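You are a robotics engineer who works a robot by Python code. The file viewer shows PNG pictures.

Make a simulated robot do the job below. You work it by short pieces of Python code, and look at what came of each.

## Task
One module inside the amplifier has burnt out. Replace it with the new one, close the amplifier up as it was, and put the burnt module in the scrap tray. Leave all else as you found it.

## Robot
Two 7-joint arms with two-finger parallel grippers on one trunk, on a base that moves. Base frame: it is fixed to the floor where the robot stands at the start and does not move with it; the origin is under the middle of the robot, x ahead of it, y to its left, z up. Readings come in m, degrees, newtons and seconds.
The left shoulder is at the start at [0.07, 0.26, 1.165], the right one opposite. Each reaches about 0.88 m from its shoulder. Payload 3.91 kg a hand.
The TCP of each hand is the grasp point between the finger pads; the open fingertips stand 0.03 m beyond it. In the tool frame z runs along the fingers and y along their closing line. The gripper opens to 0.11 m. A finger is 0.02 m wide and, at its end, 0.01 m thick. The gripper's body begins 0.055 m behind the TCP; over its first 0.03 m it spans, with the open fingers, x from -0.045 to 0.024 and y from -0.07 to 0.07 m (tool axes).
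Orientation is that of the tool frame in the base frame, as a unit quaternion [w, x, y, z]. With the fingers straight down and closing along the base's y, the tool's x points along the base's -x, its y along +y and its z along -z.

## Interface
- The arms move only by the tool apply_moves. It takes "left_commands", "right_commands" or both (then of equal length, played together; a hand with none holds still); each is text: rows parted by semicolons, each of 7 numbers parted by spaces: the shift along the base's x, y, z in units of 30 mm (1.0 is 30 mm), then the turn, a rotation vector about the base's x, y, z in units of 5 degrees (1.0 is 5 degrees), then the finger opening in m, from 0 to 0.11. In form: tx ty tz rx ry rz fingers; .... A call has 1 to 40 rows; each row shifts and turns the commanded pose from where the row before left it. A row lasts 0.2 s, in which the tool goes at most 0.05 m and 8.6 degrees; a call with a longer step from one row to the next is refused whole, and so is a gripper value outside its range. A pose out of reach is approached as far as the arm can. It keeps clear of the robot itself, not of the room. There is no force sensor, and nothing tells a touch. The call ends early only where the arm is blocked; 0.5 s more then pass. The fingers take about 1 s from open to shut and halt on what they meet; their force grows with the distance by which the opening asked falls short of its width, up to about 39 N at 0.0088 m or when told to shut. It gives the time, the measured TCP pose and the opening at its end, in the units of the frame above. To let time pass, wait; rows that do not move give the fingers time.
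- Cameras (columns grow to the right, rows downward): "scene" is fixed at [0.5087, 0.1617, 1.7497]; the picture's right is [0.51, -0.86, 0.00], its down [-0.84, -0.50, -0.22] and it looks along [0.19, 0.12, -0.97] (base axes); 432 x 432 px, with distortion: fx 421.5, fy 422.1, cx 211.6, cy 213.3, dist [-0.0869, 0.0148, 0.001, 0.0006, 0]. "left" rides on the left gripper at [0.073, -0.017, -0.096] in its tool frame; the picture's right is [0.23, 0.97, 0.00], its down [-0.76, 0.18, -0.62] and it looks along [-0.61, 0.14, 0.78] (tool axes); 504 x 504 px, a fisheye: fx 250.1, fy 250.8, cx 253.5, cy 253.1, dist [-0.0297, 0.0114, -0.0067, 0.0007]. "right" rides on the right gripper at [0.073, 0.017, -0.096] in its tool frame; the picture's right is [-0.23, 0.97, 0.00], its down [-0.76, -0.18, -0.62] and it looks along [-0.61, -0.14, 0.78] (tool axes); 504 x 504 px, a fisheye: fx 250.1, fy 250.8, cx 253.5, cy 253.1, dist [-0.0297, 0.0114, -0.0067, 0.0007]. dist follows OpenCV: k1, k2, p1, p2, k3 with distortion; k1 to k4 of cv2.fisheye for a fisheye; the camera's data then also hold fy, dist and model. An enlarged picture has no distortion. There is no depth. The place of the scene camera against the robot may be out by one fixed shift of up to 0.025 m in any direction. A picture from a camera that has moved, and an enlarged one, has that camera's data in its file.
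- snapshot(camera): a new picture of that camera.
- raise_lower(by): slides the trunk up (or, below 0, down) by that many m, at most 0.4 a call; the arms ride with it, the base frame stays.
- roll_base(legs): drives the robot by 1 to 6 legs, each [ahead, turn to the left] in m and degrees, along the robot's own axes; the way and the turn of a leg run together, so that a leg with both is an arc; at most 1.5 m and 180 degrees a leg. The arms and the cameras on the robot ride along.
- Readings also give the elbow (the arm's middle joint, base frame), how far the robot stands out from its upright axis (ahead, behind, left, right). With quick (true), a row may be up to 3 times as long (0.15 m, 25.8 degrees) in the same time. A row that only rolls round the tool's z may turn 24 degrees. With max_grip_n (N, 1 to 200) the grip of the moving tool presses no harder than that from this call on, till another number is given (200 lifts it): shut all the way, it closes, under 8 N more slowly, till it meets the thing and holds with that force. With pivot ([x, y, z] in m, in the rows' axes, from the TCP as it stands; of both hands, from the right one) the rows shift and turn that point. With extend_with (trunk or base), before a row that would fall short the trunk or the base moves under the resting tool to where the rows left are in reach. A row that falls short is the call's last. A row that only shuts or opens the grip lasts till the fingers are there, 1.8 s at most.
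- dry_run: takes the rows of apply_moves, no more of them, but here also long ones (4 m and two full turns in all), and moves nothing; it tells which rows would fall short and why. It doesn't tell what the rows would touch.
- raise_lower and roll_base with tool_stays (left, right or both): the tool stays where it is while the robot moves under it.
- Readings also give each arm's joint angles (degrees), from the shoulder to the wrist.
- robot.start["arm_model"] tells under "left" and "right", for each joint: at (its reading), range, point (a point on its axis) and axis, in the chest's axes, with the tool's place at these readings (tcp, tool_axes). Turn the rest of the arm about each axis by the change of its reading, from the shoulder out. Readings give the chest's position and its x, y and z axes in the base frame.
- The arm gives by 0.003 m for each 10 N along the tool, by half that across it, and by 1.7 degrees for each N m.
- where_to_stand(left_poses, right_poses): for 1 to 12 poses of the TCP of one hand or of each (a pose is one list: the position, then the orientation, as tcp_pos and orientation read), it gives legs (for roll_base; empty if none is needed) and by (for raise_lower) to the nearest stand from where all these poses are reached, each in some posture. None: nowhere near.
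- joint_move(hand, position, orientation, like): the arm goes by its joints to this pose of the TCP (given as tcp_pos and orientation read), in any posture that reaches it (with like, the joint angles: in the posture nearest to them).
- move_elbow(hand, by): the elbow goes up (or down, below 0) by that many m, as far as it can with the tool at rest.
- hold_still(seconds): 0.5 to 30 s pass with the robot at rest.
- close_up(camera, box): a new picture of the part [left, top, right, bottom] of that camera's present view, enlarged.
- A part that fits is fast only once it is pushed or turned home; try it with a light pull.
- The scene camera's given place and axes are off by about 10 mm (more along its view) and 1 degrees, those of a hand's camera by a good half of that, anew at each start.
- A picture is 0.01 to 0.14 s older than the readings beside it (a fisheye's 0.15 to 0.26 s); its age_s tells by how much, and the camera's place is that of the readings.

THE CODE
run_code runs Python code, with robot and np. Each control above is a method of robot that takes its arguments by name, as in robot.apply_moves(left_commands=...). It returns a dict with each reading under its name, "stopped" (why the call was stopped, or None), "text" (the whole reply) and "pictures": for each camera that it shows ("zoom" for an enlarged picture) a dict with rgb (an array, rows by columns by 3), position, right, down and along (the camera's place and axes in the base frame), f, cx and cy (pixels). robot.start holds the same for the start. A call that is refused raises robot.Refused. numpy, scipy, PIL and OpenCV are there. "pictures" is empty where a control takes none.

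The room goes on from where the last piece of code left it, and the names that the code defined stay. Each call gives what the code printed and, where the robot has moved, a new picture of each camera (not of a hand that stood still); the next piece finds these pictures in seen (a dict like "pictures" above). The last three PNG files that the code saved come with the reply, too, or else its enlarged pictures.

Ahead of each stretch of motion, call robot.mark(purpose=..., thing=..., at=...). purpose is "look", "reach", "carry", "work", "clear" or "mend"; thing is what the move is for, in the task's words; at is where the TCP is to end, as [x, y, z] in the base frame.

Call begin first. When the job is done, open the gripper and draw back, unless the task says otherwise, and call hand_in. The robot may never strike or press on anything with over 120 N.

Request:
begin()

```text
The code runs in /workdir/runs/start0.
t: 0.0
left_tcp_pos: [0.425, 0.4683, 1.0759]
left_orientation: [0.0, 0.0, 1.0, 0.0]
left_grip_width: 0.11
left_joint angles: [-22.5, 130.3, 22.2, 112.5, -68.7, 31.2, 134.4]
left_elbow: [0.1958, 0.5411, 1.3882]
right_tcp_pos: [0.4554, 0.0211, 1.0615]
right_orientation: [-0.001, 0.0, 1.0, 0.0]
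right_grip_width: 0.11
right_joint angles: [119.9, -2.0, -98.5, 94.9, -77.6, 28.9, -172.2]
right_elbow: [0.3979, -0.2148, 1.3472]
trunk travel left (down, up): [-0.675, 0.265]
robot x, y, heading: [-0.0017, -0.0014, 0.2]
stands out: [0.502, 0.284, 0.625, 0.323]
chest position: [-0.0, 0.0, 1.165]
chest axes: [[1.0, 0.0, -0.0002], [0.0, 1.0, -0.0002], [0.0002, 0.0002, 1.0]]
at 0 s; pictures: scene, right, left
```

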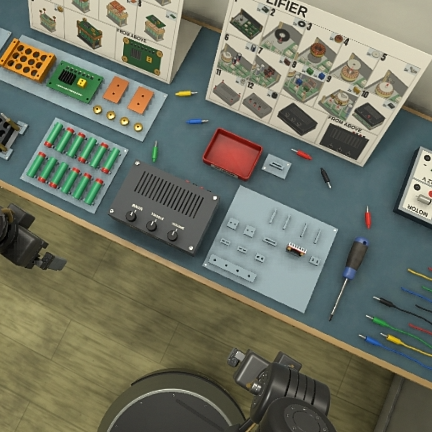

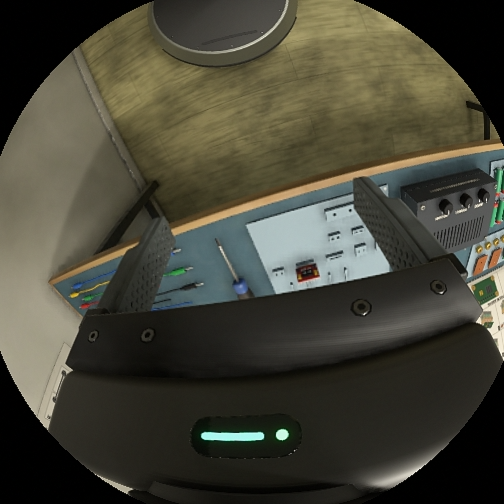

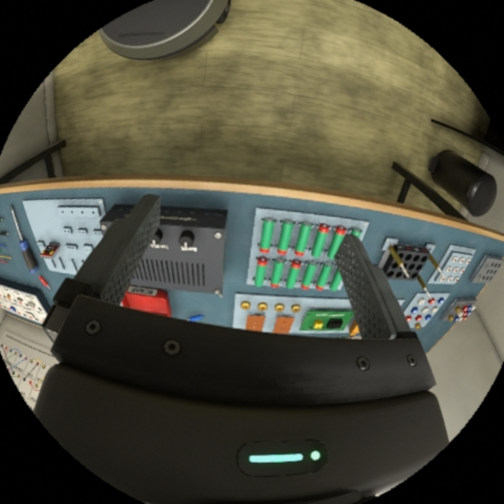

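```python
from PIL import Image
import cv2, os
print(robot.start.keys())
print({k:(v if k!='rgb' else v.shape) for k,v in robot.start['pictures']['scene'].items()})
print(robot.start['arm_model'])
def cu(cam, box, name=None):
    r = robot.close_up(camera=cam, box=box)
    p = r['pictures']['zoom']
    if name: Image.fromarray(p['rgb']).save(name)
    return p
p1=cu('scene',[205,0,425,170],'a.png')
print({k:(v if k!='rgb' else v.shape) for k,v in p1.items()})
p2=cu('scene',[100,145,230,275],'b.png')
p3=cu('scene',[195,180,345,330],'c.png')
```

```text
dict_keys(['stopped', 'text', 't', 'left_tcp_pos', 'left_orientation', 'left_grip_width', 'left_joint angles', 'left_elbow', 'right_tcp_pos', 'right_orientation', 'right_grip_width', 'right_joint angles', 'right_elbow', 'trunk travel left (down, up)', 'robot x, y, heading', 'stands out', 'chest position', 'chest axes', 'pictures', 'arm_model'])
{'position': array([0.5087, 0.1617, 1.7497]), 'right': array([ 0.5142, -0.8577,  0.    ]), 'down': array([-0.8358, -0.5011, -0.2243]), 'along': array([ 0.1924,  0.1153, -0.9745]), 'f': 421.5, 'cx': 211.6, 'cy': 213.3, 'fy': 422.1, 'dist': array([-0.0869,  0.0148,  0.001 ,  0.0006,  0.    ]), 'model': 'radial', 'age_s': 0.081, 'rgb': (432, 432, 3)}
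{'left': {'at': [-22.52, 130.32, 22.19, 112.51, -68.7, 31.22, 134.41], 'range': [[-66.0, 170.0], [-23.0, 147.0], [-147.0, 147.0], [2.0, 144.0], [-84.0, 84.0], [-115.0, 115.0], [-172.0, 172.0]], 'point': [[0.0698, 0.1875, 0.0001], [0.0698, 0.2599, 0.0001], [0.0979, 0.3464, 0.068], [0.1935, 0.5408, 0.2237], [0.3971, 0.4396, 0.1677], [0.4252, 0.4683, 0.1014], [0.4252, 0.4683, 0.0464]], 'axis': [[0.0, -1.0, -0.0002], [0.9238, 0.0001, -0.3828], [-0.2477, -0.7623, -0.5979], [0.0787, 0.5993, -0.7967], [-0.5985, -0.6107, -0.5185], [-0.7142, 0.6999, 0.0001], [-0.0001, -0.0002, 1.0]], 'slides': [False, False, False, False, False, False, False], 'tcp': [0.4252, 0.4683, -0.0886], 'tool_axes': [[-1.0, 0.0001, -0.0001], [0.0001, 1.0, 0.0002], [0.0001, 0.0002, -1.0]]}, 'right': {'at': [119.87, -2.0, -98.52, 94.93, -77.61, 28.9, -172.15], 'range': [[-66.0, 170.0], [-23.0, 147.0], [-147.0, 147.0], [2.0, 144.0], [-84.0, 84.0], [-115.0, 115.0], [-172.0, 172.0]], 'point': [[0.0698, -0.1881, 0.0], [0.0698, -0.2604, 0.0], [0.1682, -0.2565, 0.0565], [0.3991, -0.2166, 0.1839], [0.4189, 0.0149, 0.1553], [0.456, 0.02, 0.0875], [0.456, 0.0201, 0.0325]], 'axis': [[0.0, -1.0, -0.0002], [0.4981, 0.0002, -0.8671], [0.8666, 0.0347, 0.4978], [-0.4971, 0.1479, 0.855], [0.8671, 0.1195, 0.4835], [-0.1366, 0.9906, 0.0002], [0.0002, 0.0002, -1.0]], 'slides': [False, False, False, False, False, False, False], 'tcp': [0.456, 0.0201, -0.1025], 'tool_axes': [[-1.0, -0.0001, -0.0002], [-0.0001, 1.0, 0.0002], [0.0002, 0.0002, -1.0]]}}
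{'position': array([0.5087, 0.1617, 1.7497]), 'right': array([ 0.5142, -0.8577,  0.    ]), 'down': array([-0.8358, -0.5011, -0.2243]), 'along': array([ 0.1924,  0.1153, -0.9745]), 'f': 791.7, 'cx': 12.7, 'cy': 435.6, 'age_s': 0.081, 'rgb': (432, 432, 3)}
at 0 s; pictures: a.png, b.png, c.png
```

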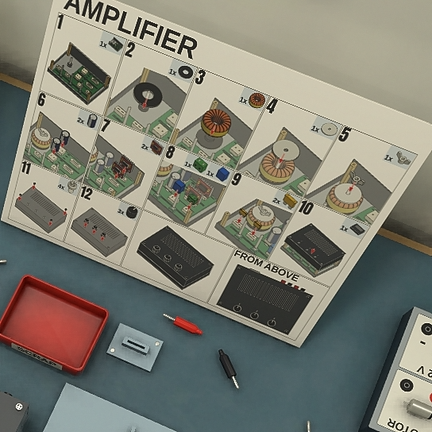

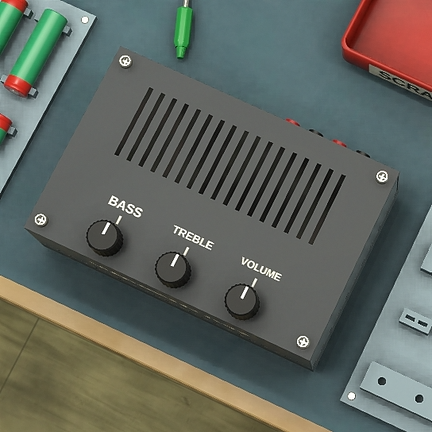

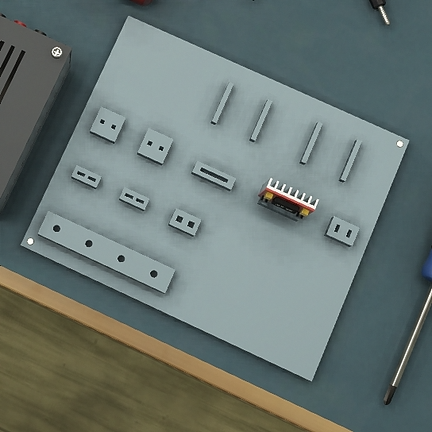

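```python
def big(p, s=2):
    im=Image.fromarray(p['rgb']); return im.resize((im.width*s, im.height*s), Image.LANCZOS)
big(cu('scene',[215,0,295,80])).save('a.png')
big(cu('scene',[205,45,285,125])).save('b.png')
big(cu('scene',[265,40,345,120])).save('c.png')
```

```text
at 0 s; pictures: a.png, b.png, c.png
```

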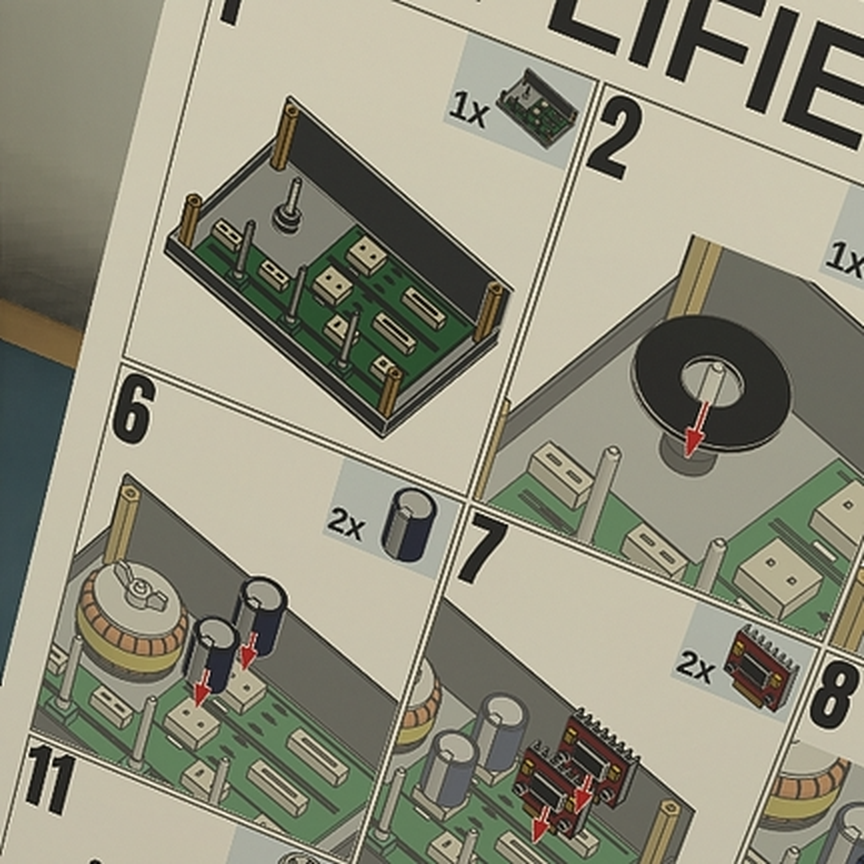

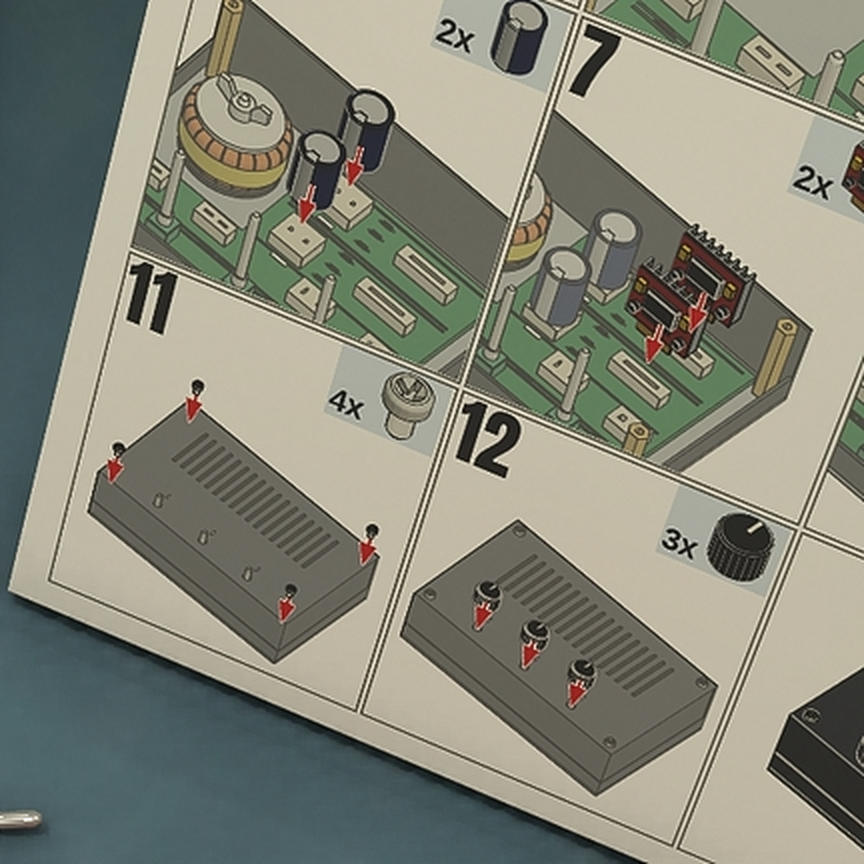

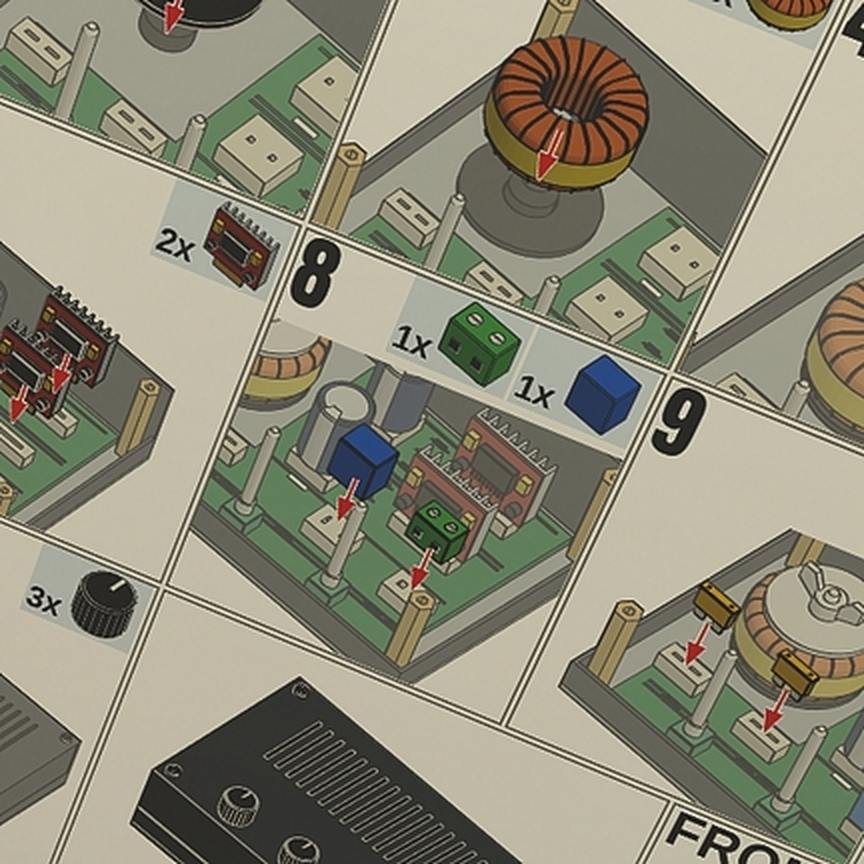

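```python
big(cu('scene',[325,35,415,125])).save('a.png')
big(cu('scene',[305,85,395,175])).save('b.png')
big(cu('scene',[200,115,300,215])).save('c.png')
```

```text
at 0 s; pictures: a.png, b.png, c.png
```

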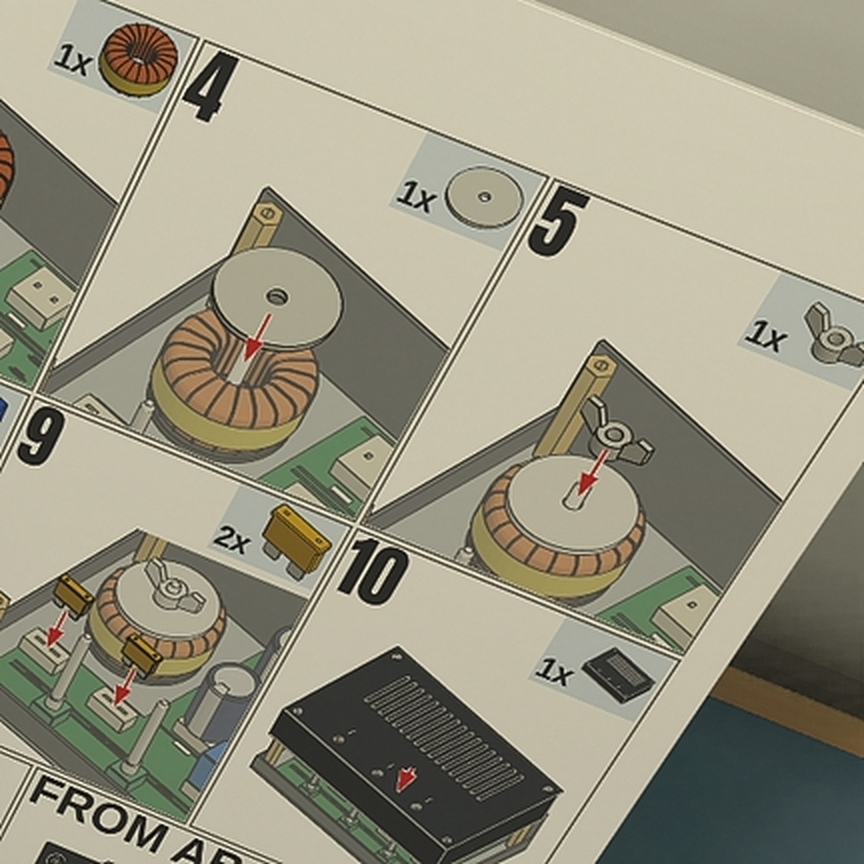

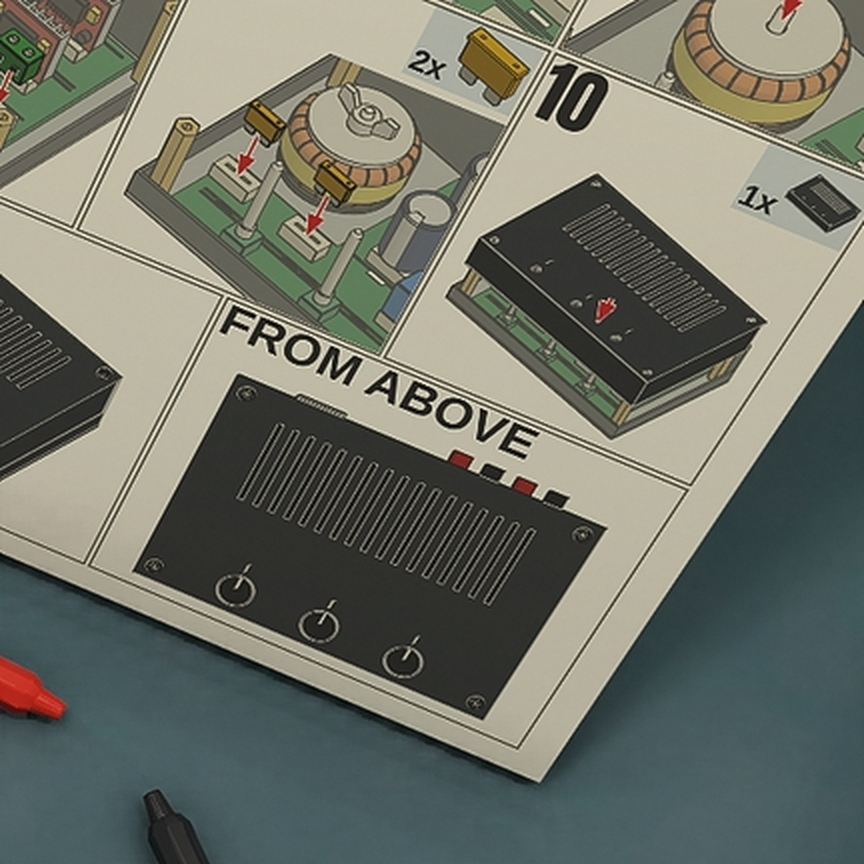

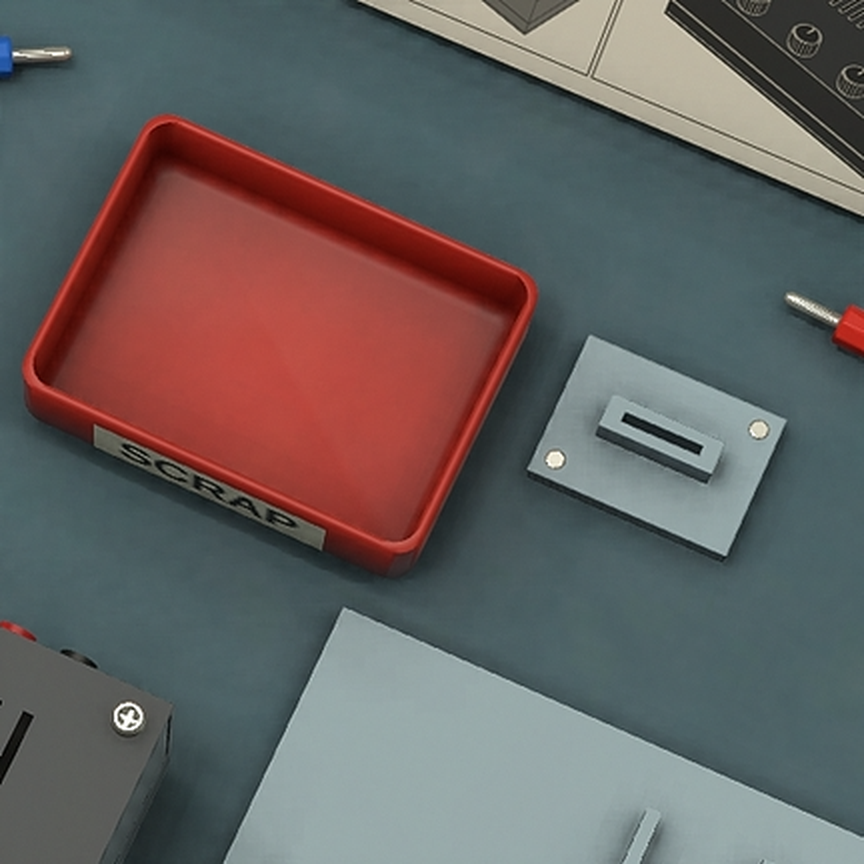

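```python
big(cu('scene',[105,185,177,257])).save('a.png')
big(cu('scene',[155,185,227,257])).save('b.png')
big(cu('scene',[300,230,400,330])).save('c.png')
```

```text
at 0 s; pictures: a.png, b.png, c.png
```

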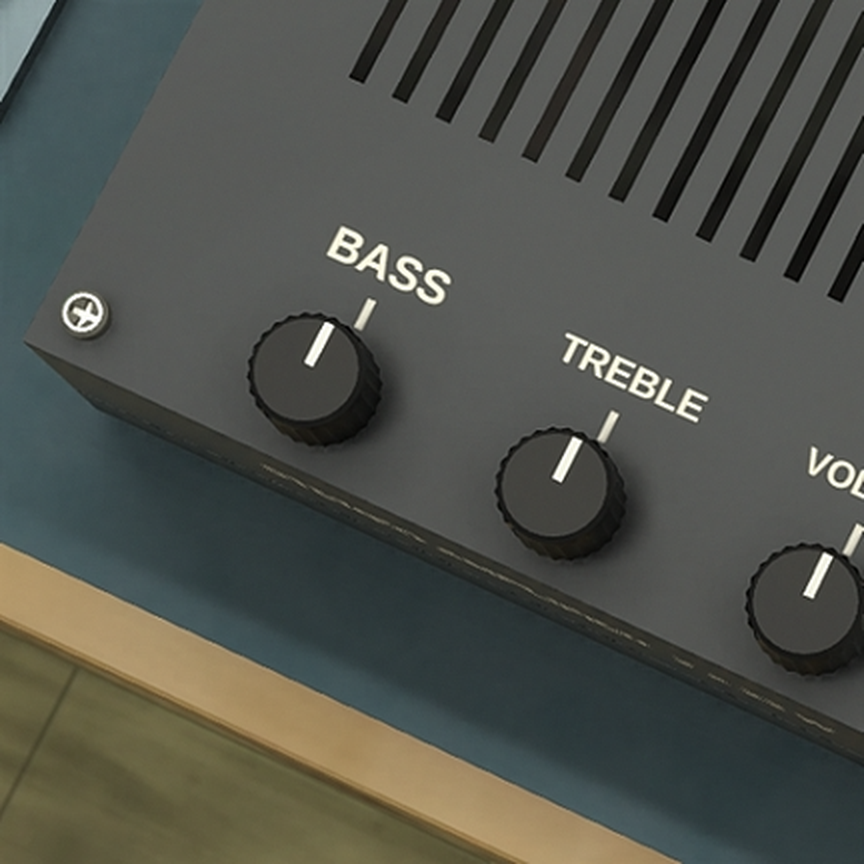

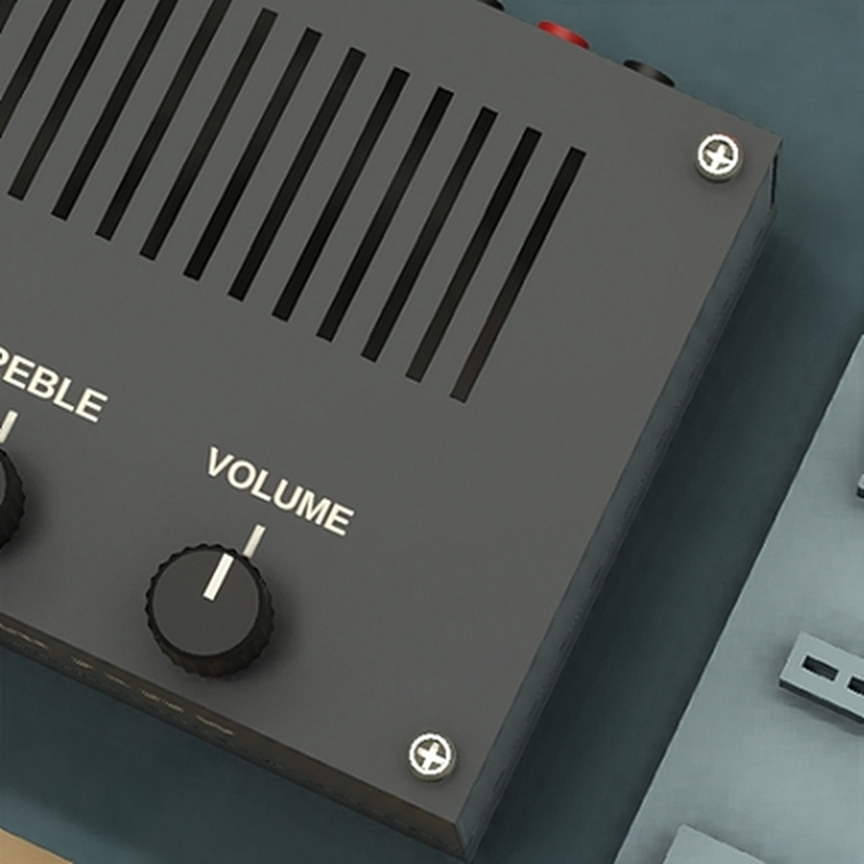

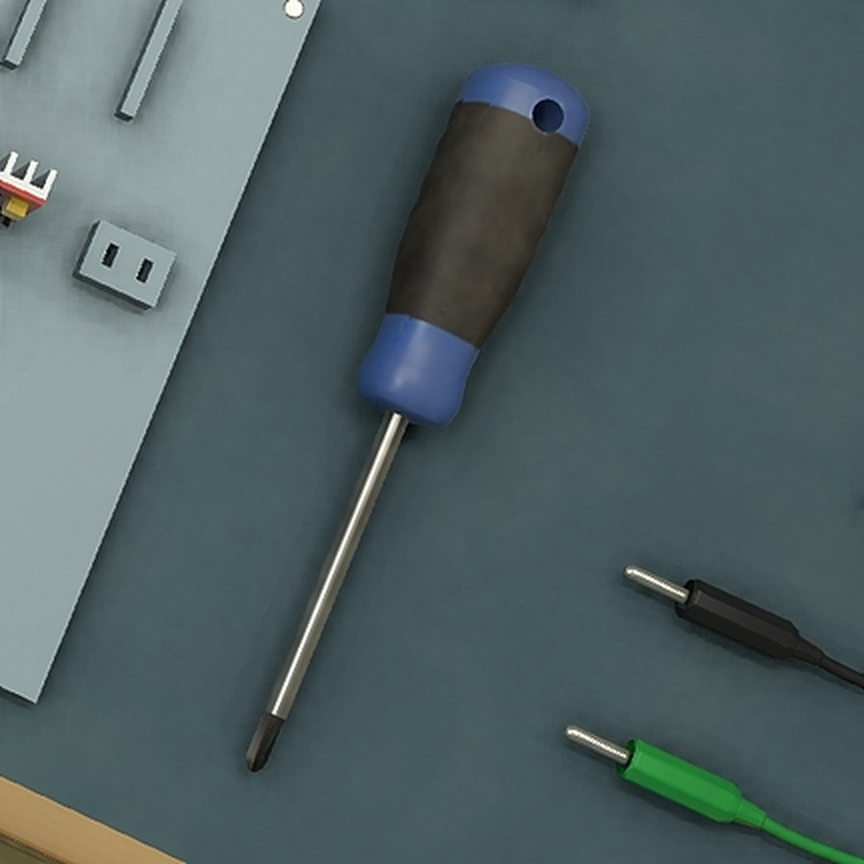

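```python
big(cu('scene',[260,215,332,287])).save('a.png')
big(cu('scene',[200,215,272,287])).save('b.png')
big(cu('right',[200,180,380,360])).save('c.png')
```

```text
at 0 s; pictures: a.png, b.png, c.png
```

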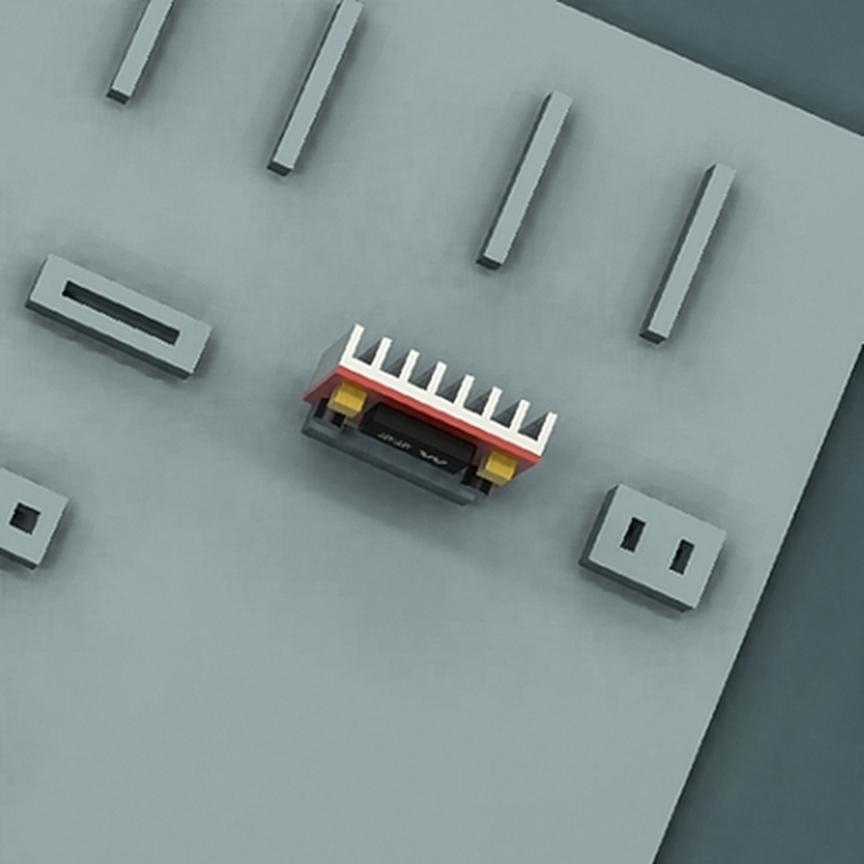

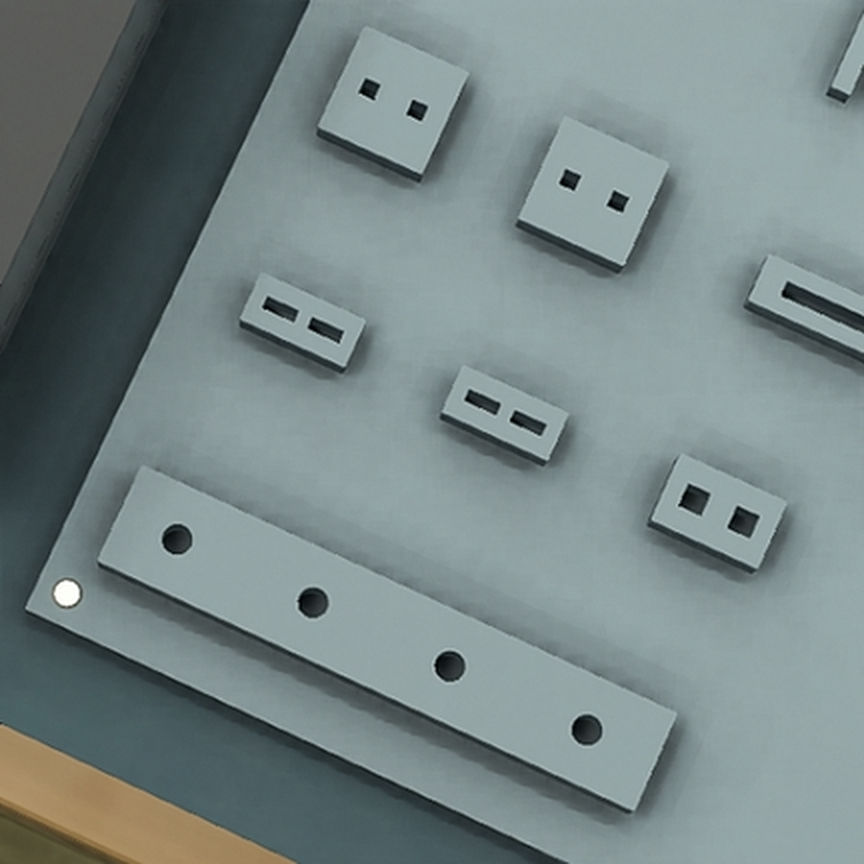

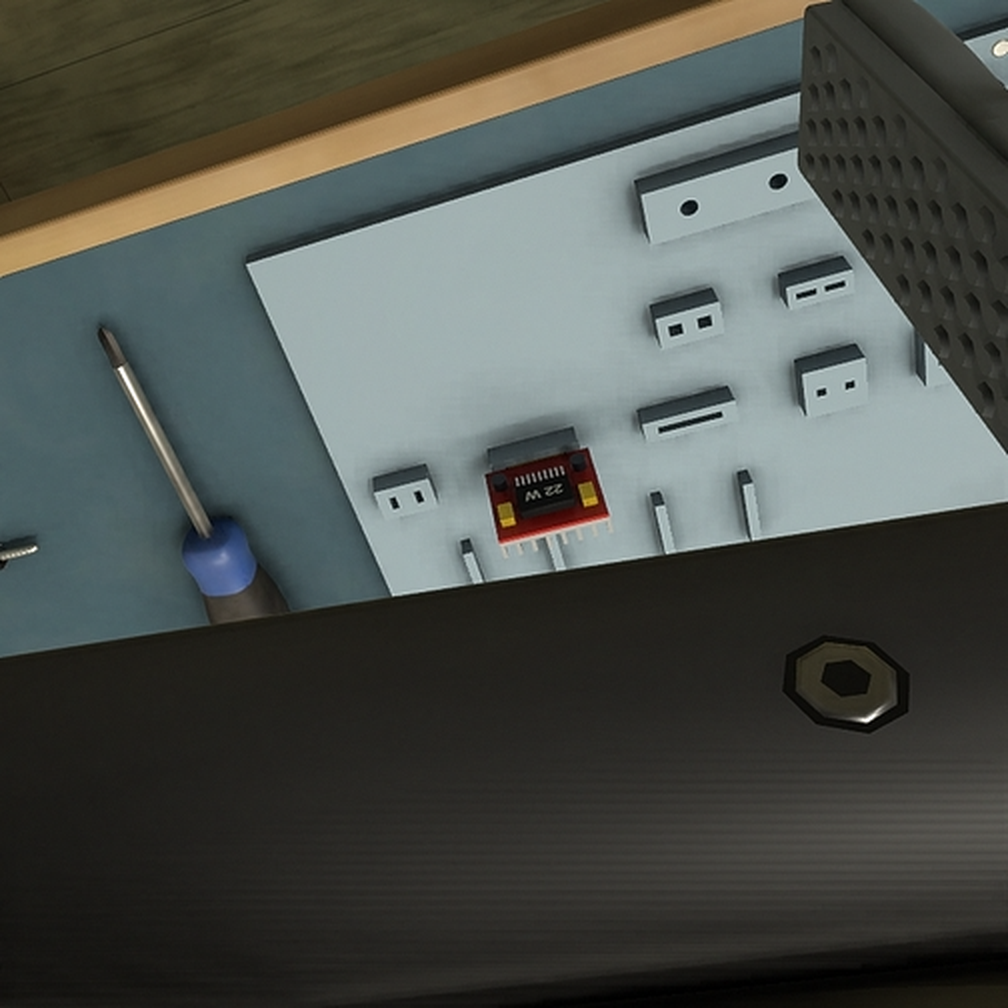

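```python
pL=cu('left',[100,180,240,320]); big(pL,1).save('a.png')
pR=cu('right',[384,150,504,270]); big(pR,1).save('b.png')
pL2=cu('left',[0,180,120,300]); big(pL2,1).save('c.png')
for p in (pL,pR,pL2): print({k:(v if k!='rgb' else v.shape) for k,v in p.items()})
```

```text
{'position': array([0.3518, 0.4502, 1.173 ]), 'right': array([-2.270e-01,  9.739e-01, -2.000e-04]), 'down': array([0.7615, 0.1776, 0.6234]), 'along': array([ 0.6071,  0.1414, -0.782 ]), 'f': 732.7, 'cx': 543.5, 'cy': 263.4, 'age_s': 0.23, 'rgb': (504, 504, 3)}
{'position': array([0.3845, 0.0382, 1.1592]), 'right': array([2.265e-01, 9.741e-01, 1.000e-04]), 'down': array([ 0.7607, -0.1768,  0.6246]), 'along': array([ 0.6084, -0.1414, -0.781 ]), 'f': 383.4, 'cx': -223.0, 'cy': 379.5, 'age_s': 0.223, 'rgb': (504, 504, 3)}
{'position': array([0.3518, 0.4502, 1.173 ]), 'right': array([-2.270e-01,  9.739e-01, -2.000e-04]), 'down': array([0.7615, 0.1776, 0.6234]), 'along': array([ 0.6071,  0.1414, -0.782 ]), 'f': 410.9, 'cx': 749.2, 'cy': 293.1, 'age_s': 0.23, 'rgb': (504, 504, 3)}
at 0 s; pictures: a.png, b.png, c.png
```

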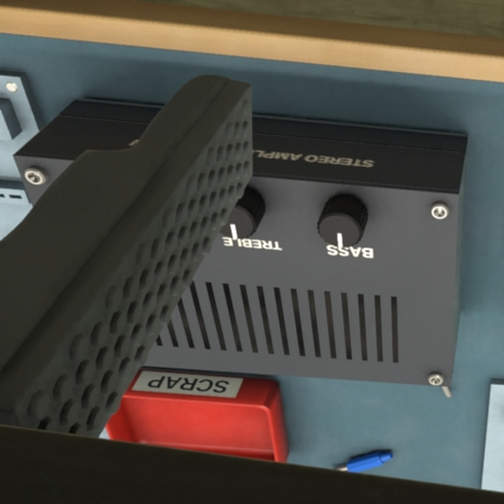

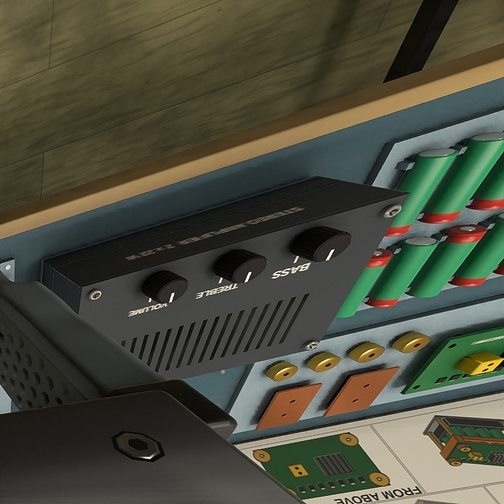

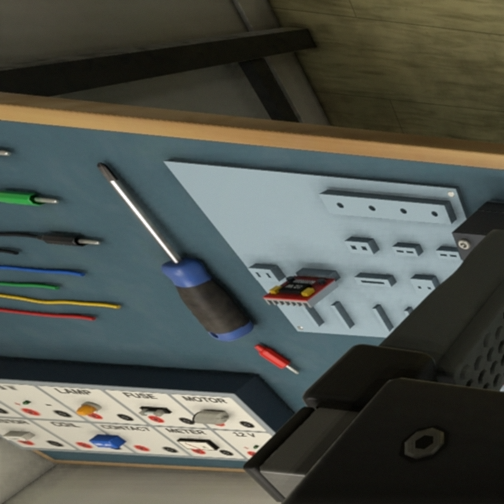

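```python
def ray(p,u,v):
    d=p['right']*(u-p['cx'])/p['f']+p['down']*(v-p['cy'])/p.get('fy',p['f'])+p['along']
    return np.array(p['position']), d/np.linalg.norm(d)
def tri(obs):
    A=np.zeros((3,3));b=np.zeros(3);R=[]
    for p,u,v in obs:
        o,d=ray(p,u,v);M=np.eye(3)-np.outer(d,d);A+=M;b+=M@o;R.append((o,M))
    X=np.linalg.solve(A,b)
    return X,[np.linalg.norm(M@(X-o)) for o,M in R]
def onz(p,u,v,z):
    o,d=ray(p,u,v);return o+d*(z-o[2])/d[2]
np.set_printoptions(precision=4,suppress=True,linewidth=150)
for n,ob in dict(LF=[(p2,41,219),(pL,439.5,211.5),(pR,392,211.5)],LR=[(p2,125,62),(pL,435.5,380),(pR,311.5,345.5)],RF=[(p2,303,342),(pL,34,176.5),(pR,95,295.5)]).items():
    print(n,tri(ob),tri(ob[1:]))
pM=cu('right',[200,180,380,360])
# mat corner front right
print(tri([(p3,313,381),(pL2,164,160),(pM,247/2,263/2)]),tri([(pL2,164,160),(pM,247/2,263/2)]))
print('tip',tri([(p3,386,404),(pL2,99,164),(pM,101/2,324/2)]),tri([(pL2,99,164),(pM,101/2,324/2)]))
print('matscrew',tri([(p3,30,241),(pL2,451,193),(pM,1001/2,48/2),(pR,8,267),(pL,11,86)]))
```

```text
LF (array([0.5688, 0.4512, 0.8678]), [np.float64(0.008219920650617548), np.float64(0.0044942540039529634), np.float64(0.007805318059238841)]) (array([0.5607, 0.4466, 0.8735]), [np.float64(0.002749280955148097), np.float64(0.0027492809551482164)])
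LR (array([0.6894, 0.4649, 0.8693]), [np.float64(0.005618426481132703), np.float64(0.0031968328173327828), np.float64(0.007055083042886285)]) (array([0.6806, 0.4614, 0.8743]), [np.float64(0.0029679085654789688), np.float64(0.002967908565479043)])
RF (array([0.5887, 0.2603, 0.8722]), [np.float64(0.007655655619338803), np.float64(0.005103370463124155), np.float64(0.006119441534808512)]) (array([0.5826, 0.2576, 0.8756]), [np.float64(0.002898151289254471), np.float64(0.002898151289254298)])
(array([ 0.6009, -0.0206,  0.8127]), [np.float64(0.007649859951783471), np.float64(0.003988118035637775), np.float64(0.0061446638877287645)]) (array([ 0.5968, -0.0224,  0.8148]), [np.float64(0.003237254661755743), np.float64(0.0032372546617556465)])
tip (array([ 0.6145, -0.076 ,  0.8146]), [np.float64(0.007673942425139066), np.float64(0.004336058152732033), np.float64(0.007989428994415867)]) (array([ 0.6115, -0.0788,  0.8153]), [np.float64(0.005067661072131663), np.float64(0.005067661072131525)])
matscrew (array([0.578 , 0.2185, 0.8119]), [np.float64(0.0105964810434879), np.float64(0.0031617452607534792), np.float64(0.00480024329662176), np.float64(0.004902898395089882), np.float64(0.0035705610766098204)])
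at 0 s; pictures: 020_zoom.png
```

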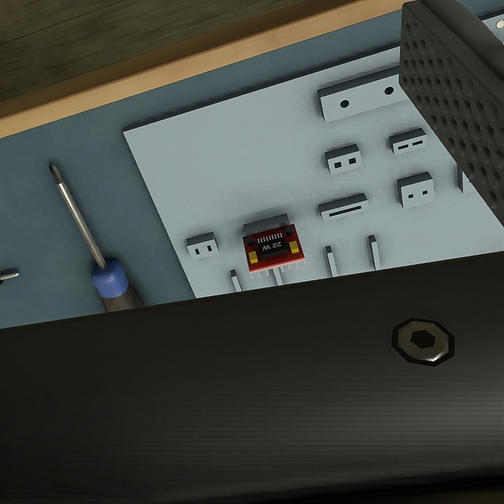

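```python
def proj(p,X):
    X=np.atleast_2d(X)-np.array(p['position'])
    c=np.stack([X@p['right'],X@p['down'],X@p['along']],1)
    x=c[:,0]/c[:,2];y=c[:,1]/c[:,2]
    if p.get('model')=='radial':
        k1,k2,q1,q2,k3=p['dist'];r2=x*x+y*y;g=1+k1*r2+k2*r2**2+k3*r2**3
        x,y=x*g+2*q1*x*y+q2*(r2+2*x*x),y*g+q1*(r2+2*y*y)+2*q2*x*y
    elif p.get('model') is not None:
        k=p['dist'];rr=np.hypot(c[:,0],c[:,1]);th=np.arctan2(rr,c[:,2]);td=th*(1+k[0]*th**2+k[1]*th**4+k[2]*th**6+k[3]*th**8)
        x=c[:,0]/np.maximum(rr,1e-9)*td;y=c[:,1]/np.maximum(rr,1e-9)*td
    return np.stack([x*p['f']+p['cx'],y*p.get('fy',p['f'])+p['cy']],1)
def ortho(p,z,x0,x1,y0,y1,res=0.001,grid=0.05):
    xs=np.arange(x1,x0,-res);ys=np.arange(y1,y0,-res)
    XX,YY=np.meshgrid(xs,ys,indexing='ij')
    uv=proj(p,np.stack([XX.ravel(),YY.ravel(),np.full(XX.size,z)],1)).reshape(*XX.shape,2).astype(np.float32)
    im=cv2.remap(p['rgb'],uv[...,0],uv[...,1],cv2.INTER_CUBIC)
    if grid:
        for gx in np.arange(np.ceil(x0/grid)*grid,x1,grid):
            r=int(round((x1-gx)/res));cv2.line(im,(0,r),(12,r),(255,255,0),1);cv2.putText(im,'%.3f'%gx,(14,r+4),0,0.35,(255,255,0),1)
            for gy in np.arange(np.ceil(y0/grid)*grid,y1,grid):
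                cv2.circle(im,(int(round((y1-gy)/res)),r),1,(255,0,255),-1)
        for gy in np.arange(np.ceil(y0/grid)*grid,y1,grid):
            c=int(round((y1-gy)/res));cv2.line(im,(c,0),(c,12),(255,255,0),1);cv2.putText(im,'%.3f'%gy,(c-16,24),0,0.35,(255,255,0),1)
    return im
S0=robot.start['pictures']['scene']
print(robot.start['pictures']['left']['model'])
Image.fromarray(ortho(S0,0.81,0.48,1.1,-0.35,0.85,0.001)).save('a.png')
```

```text
fisheye
at 0 s; pictures: a.png
```

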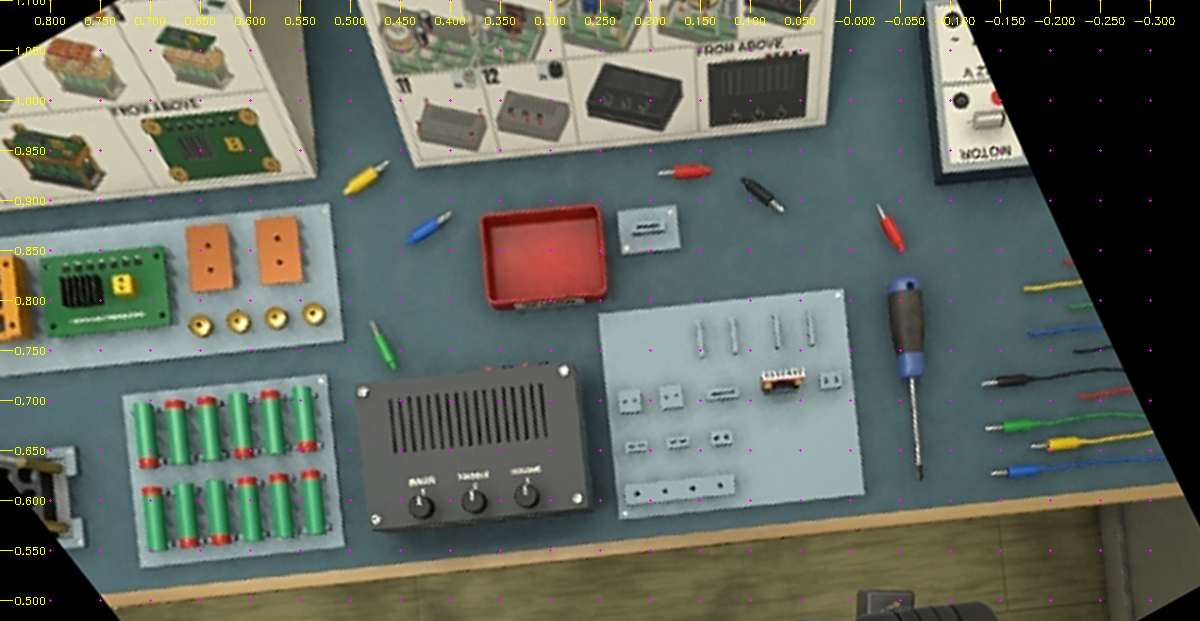

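```python
import time
from scipy.spatial.transform import Rotation as Rot
from scipy.optimize import least_squares
AM=robot.start['arm_model']
def fk(hand,q,allpts=False):
    m=AM[hand];R=np.eye(3);t=np.zeros(3);pts=[]
    for i in range(7):
        a=np.array(m['axis'][i]);a=a/np.linalg.norm(a);p=np.array(m['point'][i])
        pts.append(R@p+t)
        Ri=Rot.from_rotvec(a*np.radians(q[i]-m['at'][i])).as_matrix()
        t=t+R@(p-Ri@p);R=R@Ri
    P=R@np.array(m['tcp'])+t;Rt=R@np.array(m['tool_axes']).T
    return (P,Rt,pts) if allpts else (P,Rt)
def Rz(a): return Rot.from_euler('z',a,degrees=True).as_matrix()
def Rx(a): return Rot.from_euler('x',a,degrees=True).as_matrix()
def Ry(a): return Rot.from_euler('y',a,degrees=True).as_matrix()
RD=np.diag([-1.,1,-1])
def q2R(q): return Rot.from_quat([q[1],q[2],q[3],q[0]]).as_matrix()
def R2q(R):
    q=Rot.from_matrix(R).as_quat();return [float(q[3]),float(q[0]),float(q[1]),float(q[2])]
def ik(hand,P,R,q0,chest=(0,0,1.165,0),w=0.0005):
    C=Rz(chest[3]);Pl=C.T@(np.array(P)-np.array(chest[:3]));Rl=C.T@R
    rg=np.array(AM[hand]['range']);q0=np.clip(q0,rg[:,0]+1e-3,rg[:,1]-1e-3)
    def f(q):
        p,r=fk(hand,q);return np.r_[(p-Pl)*10,Rot.from_matrix(r@Rl.T).as_rotvec()*2,(q-q0)*w*0.1]
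    s=least_squares(f,q0,bounds=(rg[:,0],rg[:,1]),x_scale=50)
    return s.x,np.linalg.norm(s.fun[:6])
for h in AM: print(h,[np.round(p,3) for p in fk(h,AM[h]['at'],True)[2]])
for ch in [(0.2,0.15,1.165,6),(0.15,0.15,1.165,6),(0.17,0.2,1.165,6)]:
    print(ch)
    for h,n,P,yaw in [('left','bass',(0.585,0.405,0.905),6),('left','mat',(0.62,0.03,0.85),6),('left','mod',(0.71,0.06,0.87),6),('left','tray',(0.83,0.3,0.87),6),('left','LRscrew',(0.685,0.46,1.03),6),('left','RFscrew',(0.585,0.26,1.03),6),('left','rack',(0.6,0.125,0.99),6),
                      ('right','driver',(0.73,-0.07,0.84),6),('right','coverR',(0.64,0.24,0.87),6),('right','bass',(0.585,0.405,0.905),6),('right','modin',(0.66,0.3,0.88),6)]:
        q,e=ik(h,P,Rz(yaw)@RD,AM[h]['at'],ch);print('  ',h,n,np.round(q),round(e,4))
```

```text
left [array([0.07 , 0.188, 0.   ]), array([0.07, 0.26, 0.  ]), array([0.098, 0.346, 0.068]), array([0.194, 0.541, 0.224]), array([0.397, 0.44 , 0.168]), array([0.425, 0.468, 0.101]), array([0.425, 0.468, 0.046])]
right [array([ 0.07 , -0.188,  0.   ]), array([ 0.07, -0.26,  0.  ]), array([ 0.168, -0.256,  0.056]), array([ 0.399, -0.217,  0.184]), array([0.419, 0.015, 0.155]), array([0.456, 0.02 , 0.088]), array([0.456, 0.02 , 0.032])]
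(0.2, 0.15, 1.165, 6)
   left bass [-66. 147.  54. 126. -56.   6. 172.] 0.324
   left mat [-66. 147.  53. 133. -19.  -4. 172.] 2.9675
   left mod [-66. 147.  56. 125. -23.  -1. 172.] 2.8017
   left tray [-66. 147.  49. 106. -32.   6. 163.] 1.6391
   left LRscrew [-59. 147.  66. 105. -77.  23. 160.] 0.0
   left RFscrew [-66. 147.  82. 124. -65.  24. 172.] 1.0483
   left rack [-66. 147.  69. 130. -36.   6. 172.] 1.9091
   right driver [ 114.   17. -147.  115.  -44.   -2. -172.] 0.569
   right coverR [ 100.   -8. -110.   94.  -68.    8. -168.] 0.0
   right bass [  93.  -23.  -93.   74.  -78.    3. -172.] 0.3785
   right modin [ 104.  -18. -116.   78.  -62.   19. -172.] 0.0
(0.15, 0.15, 1.165, 6)
   left bass [-66. 147.  55. 121. -56.   7. 172.] 0.2581
   left mat [-66. 147.  54. 129. -20.  -3. 172.] 3.0311
   left mod [-66. 147.  56. 121. -23.   0. 172.] 2.9266
   left tray [-66. 147.  49. 102. -29.   7. 161.] 1.8877
   left LRscrew [-66. 147.  75.  94. -83.  19. 150.] 0.1549
   left RFscrew [-66. 147.  81. 120. -64.  21. 172.] 0.9908
   left rack [-66. 147.  69. 125. -37.   7. 172.] 1.9242
   right driver [ 113.   16. -147.  106.  -44.    2. -172.] 0.7406
   right coverR [ 106.  -11. -124.   86.  -54.   19. -172.] 0.0
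   right bass [ 100.  -23. -104.   71.  -67.   13. -172.] 0.3958
   right modin [ 108.  -22. -131.   70.  -48.   31. -172.] 0.0
(0.17, 0.2, 1.165, 6)
   left bass [-66. 147.  55. 125. -51.   6. 172.] 0.5476
   left mat [-66. 147.  55. 131. -18.  -4. 172.] 3.3947
   left mod [-66. 147.  57. 124. -21.  -1. 172.] 3.2518
   left tray [-66. 147.  51. 106. -29.   5. 164.] 2.0562
   left LRscrew [-66. 147.  78. 104. -80.  19. 161.] 0.28
   left RFscrew [-66. 147.  80. 123. -56.  19. 172.] 1.3215
   left rack [-66. 147.  68. 128. -31.   4. 172.] 2.2701
   right driver [ 113.   21. -147.  112.  -48.   -5. -172.] 0.8362
   right coverR [ 102.   -1. -115.   97.  -64.    9. -172.] 0.0
   right bass [ 100.  -23. -102.   74.  -75.   12. -172.] 0.0818
   right modin [ 107.  -12. -123.   84.  -55.   20. -172.] 0.0
at 0 s; pictures: none, as the robot has not moved
```

```python
rng=np.random.default_rng(0)
def ikbest(hand,P,R,chest,n=12,ign7=False):
    rg=np.array(AM[hand]['range']);mid=rg.mean(1);half=(rg[:,1]-rg[:,0])/2
    C=Rz(chest[3]);Pl=C.T@(np.array(P)-np.array(chest[:3]));Rl=C.T@R
    out=[]
    for k in range(n):
        q0=mid+half*rng.uniform(-.8,.8,7)
        def f(q):
            p,r=fk(hand,q);z=((q-mid)/half)**3
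            if ign7: z[6]=0
            return np.r_[(p-Pl)*100,Rot.from_matrix(r@Rl.T).as_rotvec()*20,z*0.1]
        s=least_squares(f,q0,bounds=(rg[:,0],rg[:,1]),x_scale=50,max_nfev=60)
        if np.linalg.norm(s.fun[:6])<0.05:
            if not any(np.abs(s.x-o).max()<15 for o in out): out.append(s.x)
    return out
for ch in [(0.17,0.15,1.165,6),(0.17,0.15,1.3,6)]:
    print(ch)
    for h,n,P,yaw in [('left','bass',(0.585,0.405,0.905),6),('left','mat',(0.62,0.03,0.85),6),('left','tray',(0.83,0.3,0.87),6),('left','LRscrew',(0.685,0.46,1.03),6),('left','RFscrew',(0.585,0.26,1.03),6),
                      ('right','driver',(0.73,-0.07,0.84),6),('right','coverR',(0.64,0.24,0.87),6),('right','bass',(0.585,0.405,0.905),6),('right','mat',(0.62,0.03,0.85),6)]:
        print('  ',h,n,[(np.round(q).astype(int).tolist(),np.round(fk(h,q,True)[2][3],2).tolist()) for q in ikbest(h,P,Rz(yaw)@RD,ch,6)])
```

```text
(0.17, 0.15, 1.165, 6)
   left bass []
   left mat []
   left tray [([93, -21, 132, 27, 71, 37, -102], [0.43, 0.15, -0.0]), ([55, -13, -18, 54, 22, -112, 0], [0.39, 0.17, -0.18])]
   left LRscrew [([124, 28, -124, 98, -69, 27, 157], [0.37, 0.41, 0.18])]
   left RFscrew []
   right driver [([98, 34, -117, 97, -67, 4, 153], [0.4, -0.45, 0.03]), ([108, -23, 137, 100, 48, 10, -163], [0.42, -0.13, 0.09])]
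   right coverR []
   right bass []
   right mat [([114, 11, -142, 120, -39, 1, -172], [0.42, -0.32, 0.13])]
(0.17, 0.15, 1.3, 6)
   left bass [([87, 29, -115, 112, -66, -12, 171], [0.41, 0.42, -0.03])]
   left mat []
   left tray [([57, -10, -11, 27, -34, -83, 48], [0.4, 0.19, -0.18])]
   left LRscrew [([106, 30, -119, 98, -68, 11, 156], [0.4, 0.43, 0.08])]
   left RFscrew []
   right driver [([76, 32, -106, 82, -65, -9, 139], [0.39, -0.43, -0.09])]
   right coverR [([77, -8, -105, 71, -73, -8, 170], [0.43, -0.18, -0.09]), ([27, -13, -44, 81, 26, -111, 20], [0.25, -0.15, -0.31])]
   right bass []
   right mat []
at 0 s; pictures: none, as the robot has not moved
```

```python
for ch in [(0.17,0.15,1.165,6),(0.17,0.15,1.08,6)]:
    print(ch)
    for h,n,P,yaw in [('left','bass',(0.585,0.405,0.905),186),('left','mat',(0.62,0.03,0.85),186),('left','tray',(0.83,0.3,0.87),186),('left','LRscrew',(0.685,0.46,1.03),186),('left','RFscrew',(0.585,0.26,1.03),186),('left','coverL',(0.62,0.48,0.87),186),('left','coverLpark',(0.78,0.2,0.85),186),
                      ('right','driver',(0.73,-0.07,0.84),186),('right','coverR',(0.64,0.24,0.87),186),('right','bass',(0.585,0.405,0.905),186),('right','mat',(0.62,0.03,0.85),186),('right','RFscrew',(0.585,0.26,1.03),186),('right','LRscrew',(0.685,0.46,1.03),186)]:
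        print('  ',h,n,[(np.round(q).astype(int).tolist(),np.round(fk(h,q,True)[2][3],2).tolist()) for q in ikbest(h,P,Rz(yaw)@RD,ch,8)])
```

```text
(0.17, 0.15, 1.165, 6)
   left bass [([111, 29, -120, 124, -64, 5, 1], [0.4, 0.42, 0.11])]
   left mat []
   left tray [([62, -15, -28, 38, 61, -111, 147], [0.4, 0.15, -0.14]), ([96, -11, -136, 38, -61, 40, -33], [0.44, 0.17, 0.02]), ([93, -21, 133, 29, 70, 37, 76], [0.43, 0.15, 0.0])]
   left LRscrew [([126, 27, -127, 99, -67, 28, -23], [0.36, 0.41, 0.19]), ([133, -23, 142, 101, 52, 33, 19], [0.35, 0.13, 0.22])]
   left RFscrew [([127, 9, -111, 117, -60, 25, 18], [0.38, 0.29, 0.22])]
   left coverL [([105, 38, -121, 112, -65, 3, -18], [0.38, 0.47, 0.07]), ([117, -22, 144, 114, 42, 7, 7], [0.4, 0.14, 0.14])]
   left coverLpark [([94, -15, -123, 46, -67, 26, -25], [0.43, 0.14, 0.01]), ([52, -18, -36, 55, 47, -115, 172], [0.36, 0.12, -0.2])]
   right driver [([109, -22, 140, 100, 46, 11, 16], [0.42, -0.14, 0.09]), ([99, 33, -120, 98, -64, 5, -27], [0.4, -0.44, 0.04])]
   right coverR [([102, -9, -115, 88, -63, 13, 8], [0.43, -0.17, 0.07])]
   right bass []
   right mat [([102, 21, -120, 119, -63, -2, 5], [0.43, -0.37, 0.06])]
   right RFscrew []
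   right LRscrew []
(0.17, 0.15, 1.08, 6)
   left bass [([123, 29, -119, 125, -64, 17, 2], [0.36, 0.42, 0.18])]
   left mat []
   left tray [([107, -10, -139, 44, -62, 48, -31], [0.43, 0.17, 0.08]), ([83, -23, -14, 8, 82, -102, 122], [0.42, 0.11, -0.01]), ([85, -10, 5, 6, -82, -96, -89], [0.44, 0.2, -0.0])]
   left LRscrew [([141, -21, 141, 95, 58, 44, 25], [0.32, 0.14, 0.26])]
   left RFscrew [([137, 10, -110, 112, -61, 39, 14], [0.34, 0.3, 0.27])]
   left coverL [([-56, 146, 46, 116, -58, 16, -14], [0.35, 0.45, 0.17]), ([129, -22, 144, 117, 43, 18, 6], [0.36, 0.13, 0.21]), ([119, 37, -124, 115, -67, 14, -16], [0.36, 0.47, 0.14])]
   left coverLpark [([107, -14, -127, 54, -64, 37, -18], [0.42, 0.14, 0.09])]
   right driver [([112, 33, -123, 102, -66, 14, -23], [0.38, -0.44, 0.11]), ([121, -22, 141, 104, 47, 19, 14], [0.39, -0.14, 0.16])]
   right coverR [([114, -8, -114, 92, -61, 23, 11], [0.41, -0.18, 0.14])]
   right bass []
   right mat [([115, 22, -118, 124, -62, 9, 8], [0.4, -0.38, 0.14])]
   right RFscrew [([136, -9, -108, 93, -59, 44, 17], [0.33, -0.17, 0.26])]
   right LRscrew []
at 0 s; pictures: none, as the robot has not moved
```

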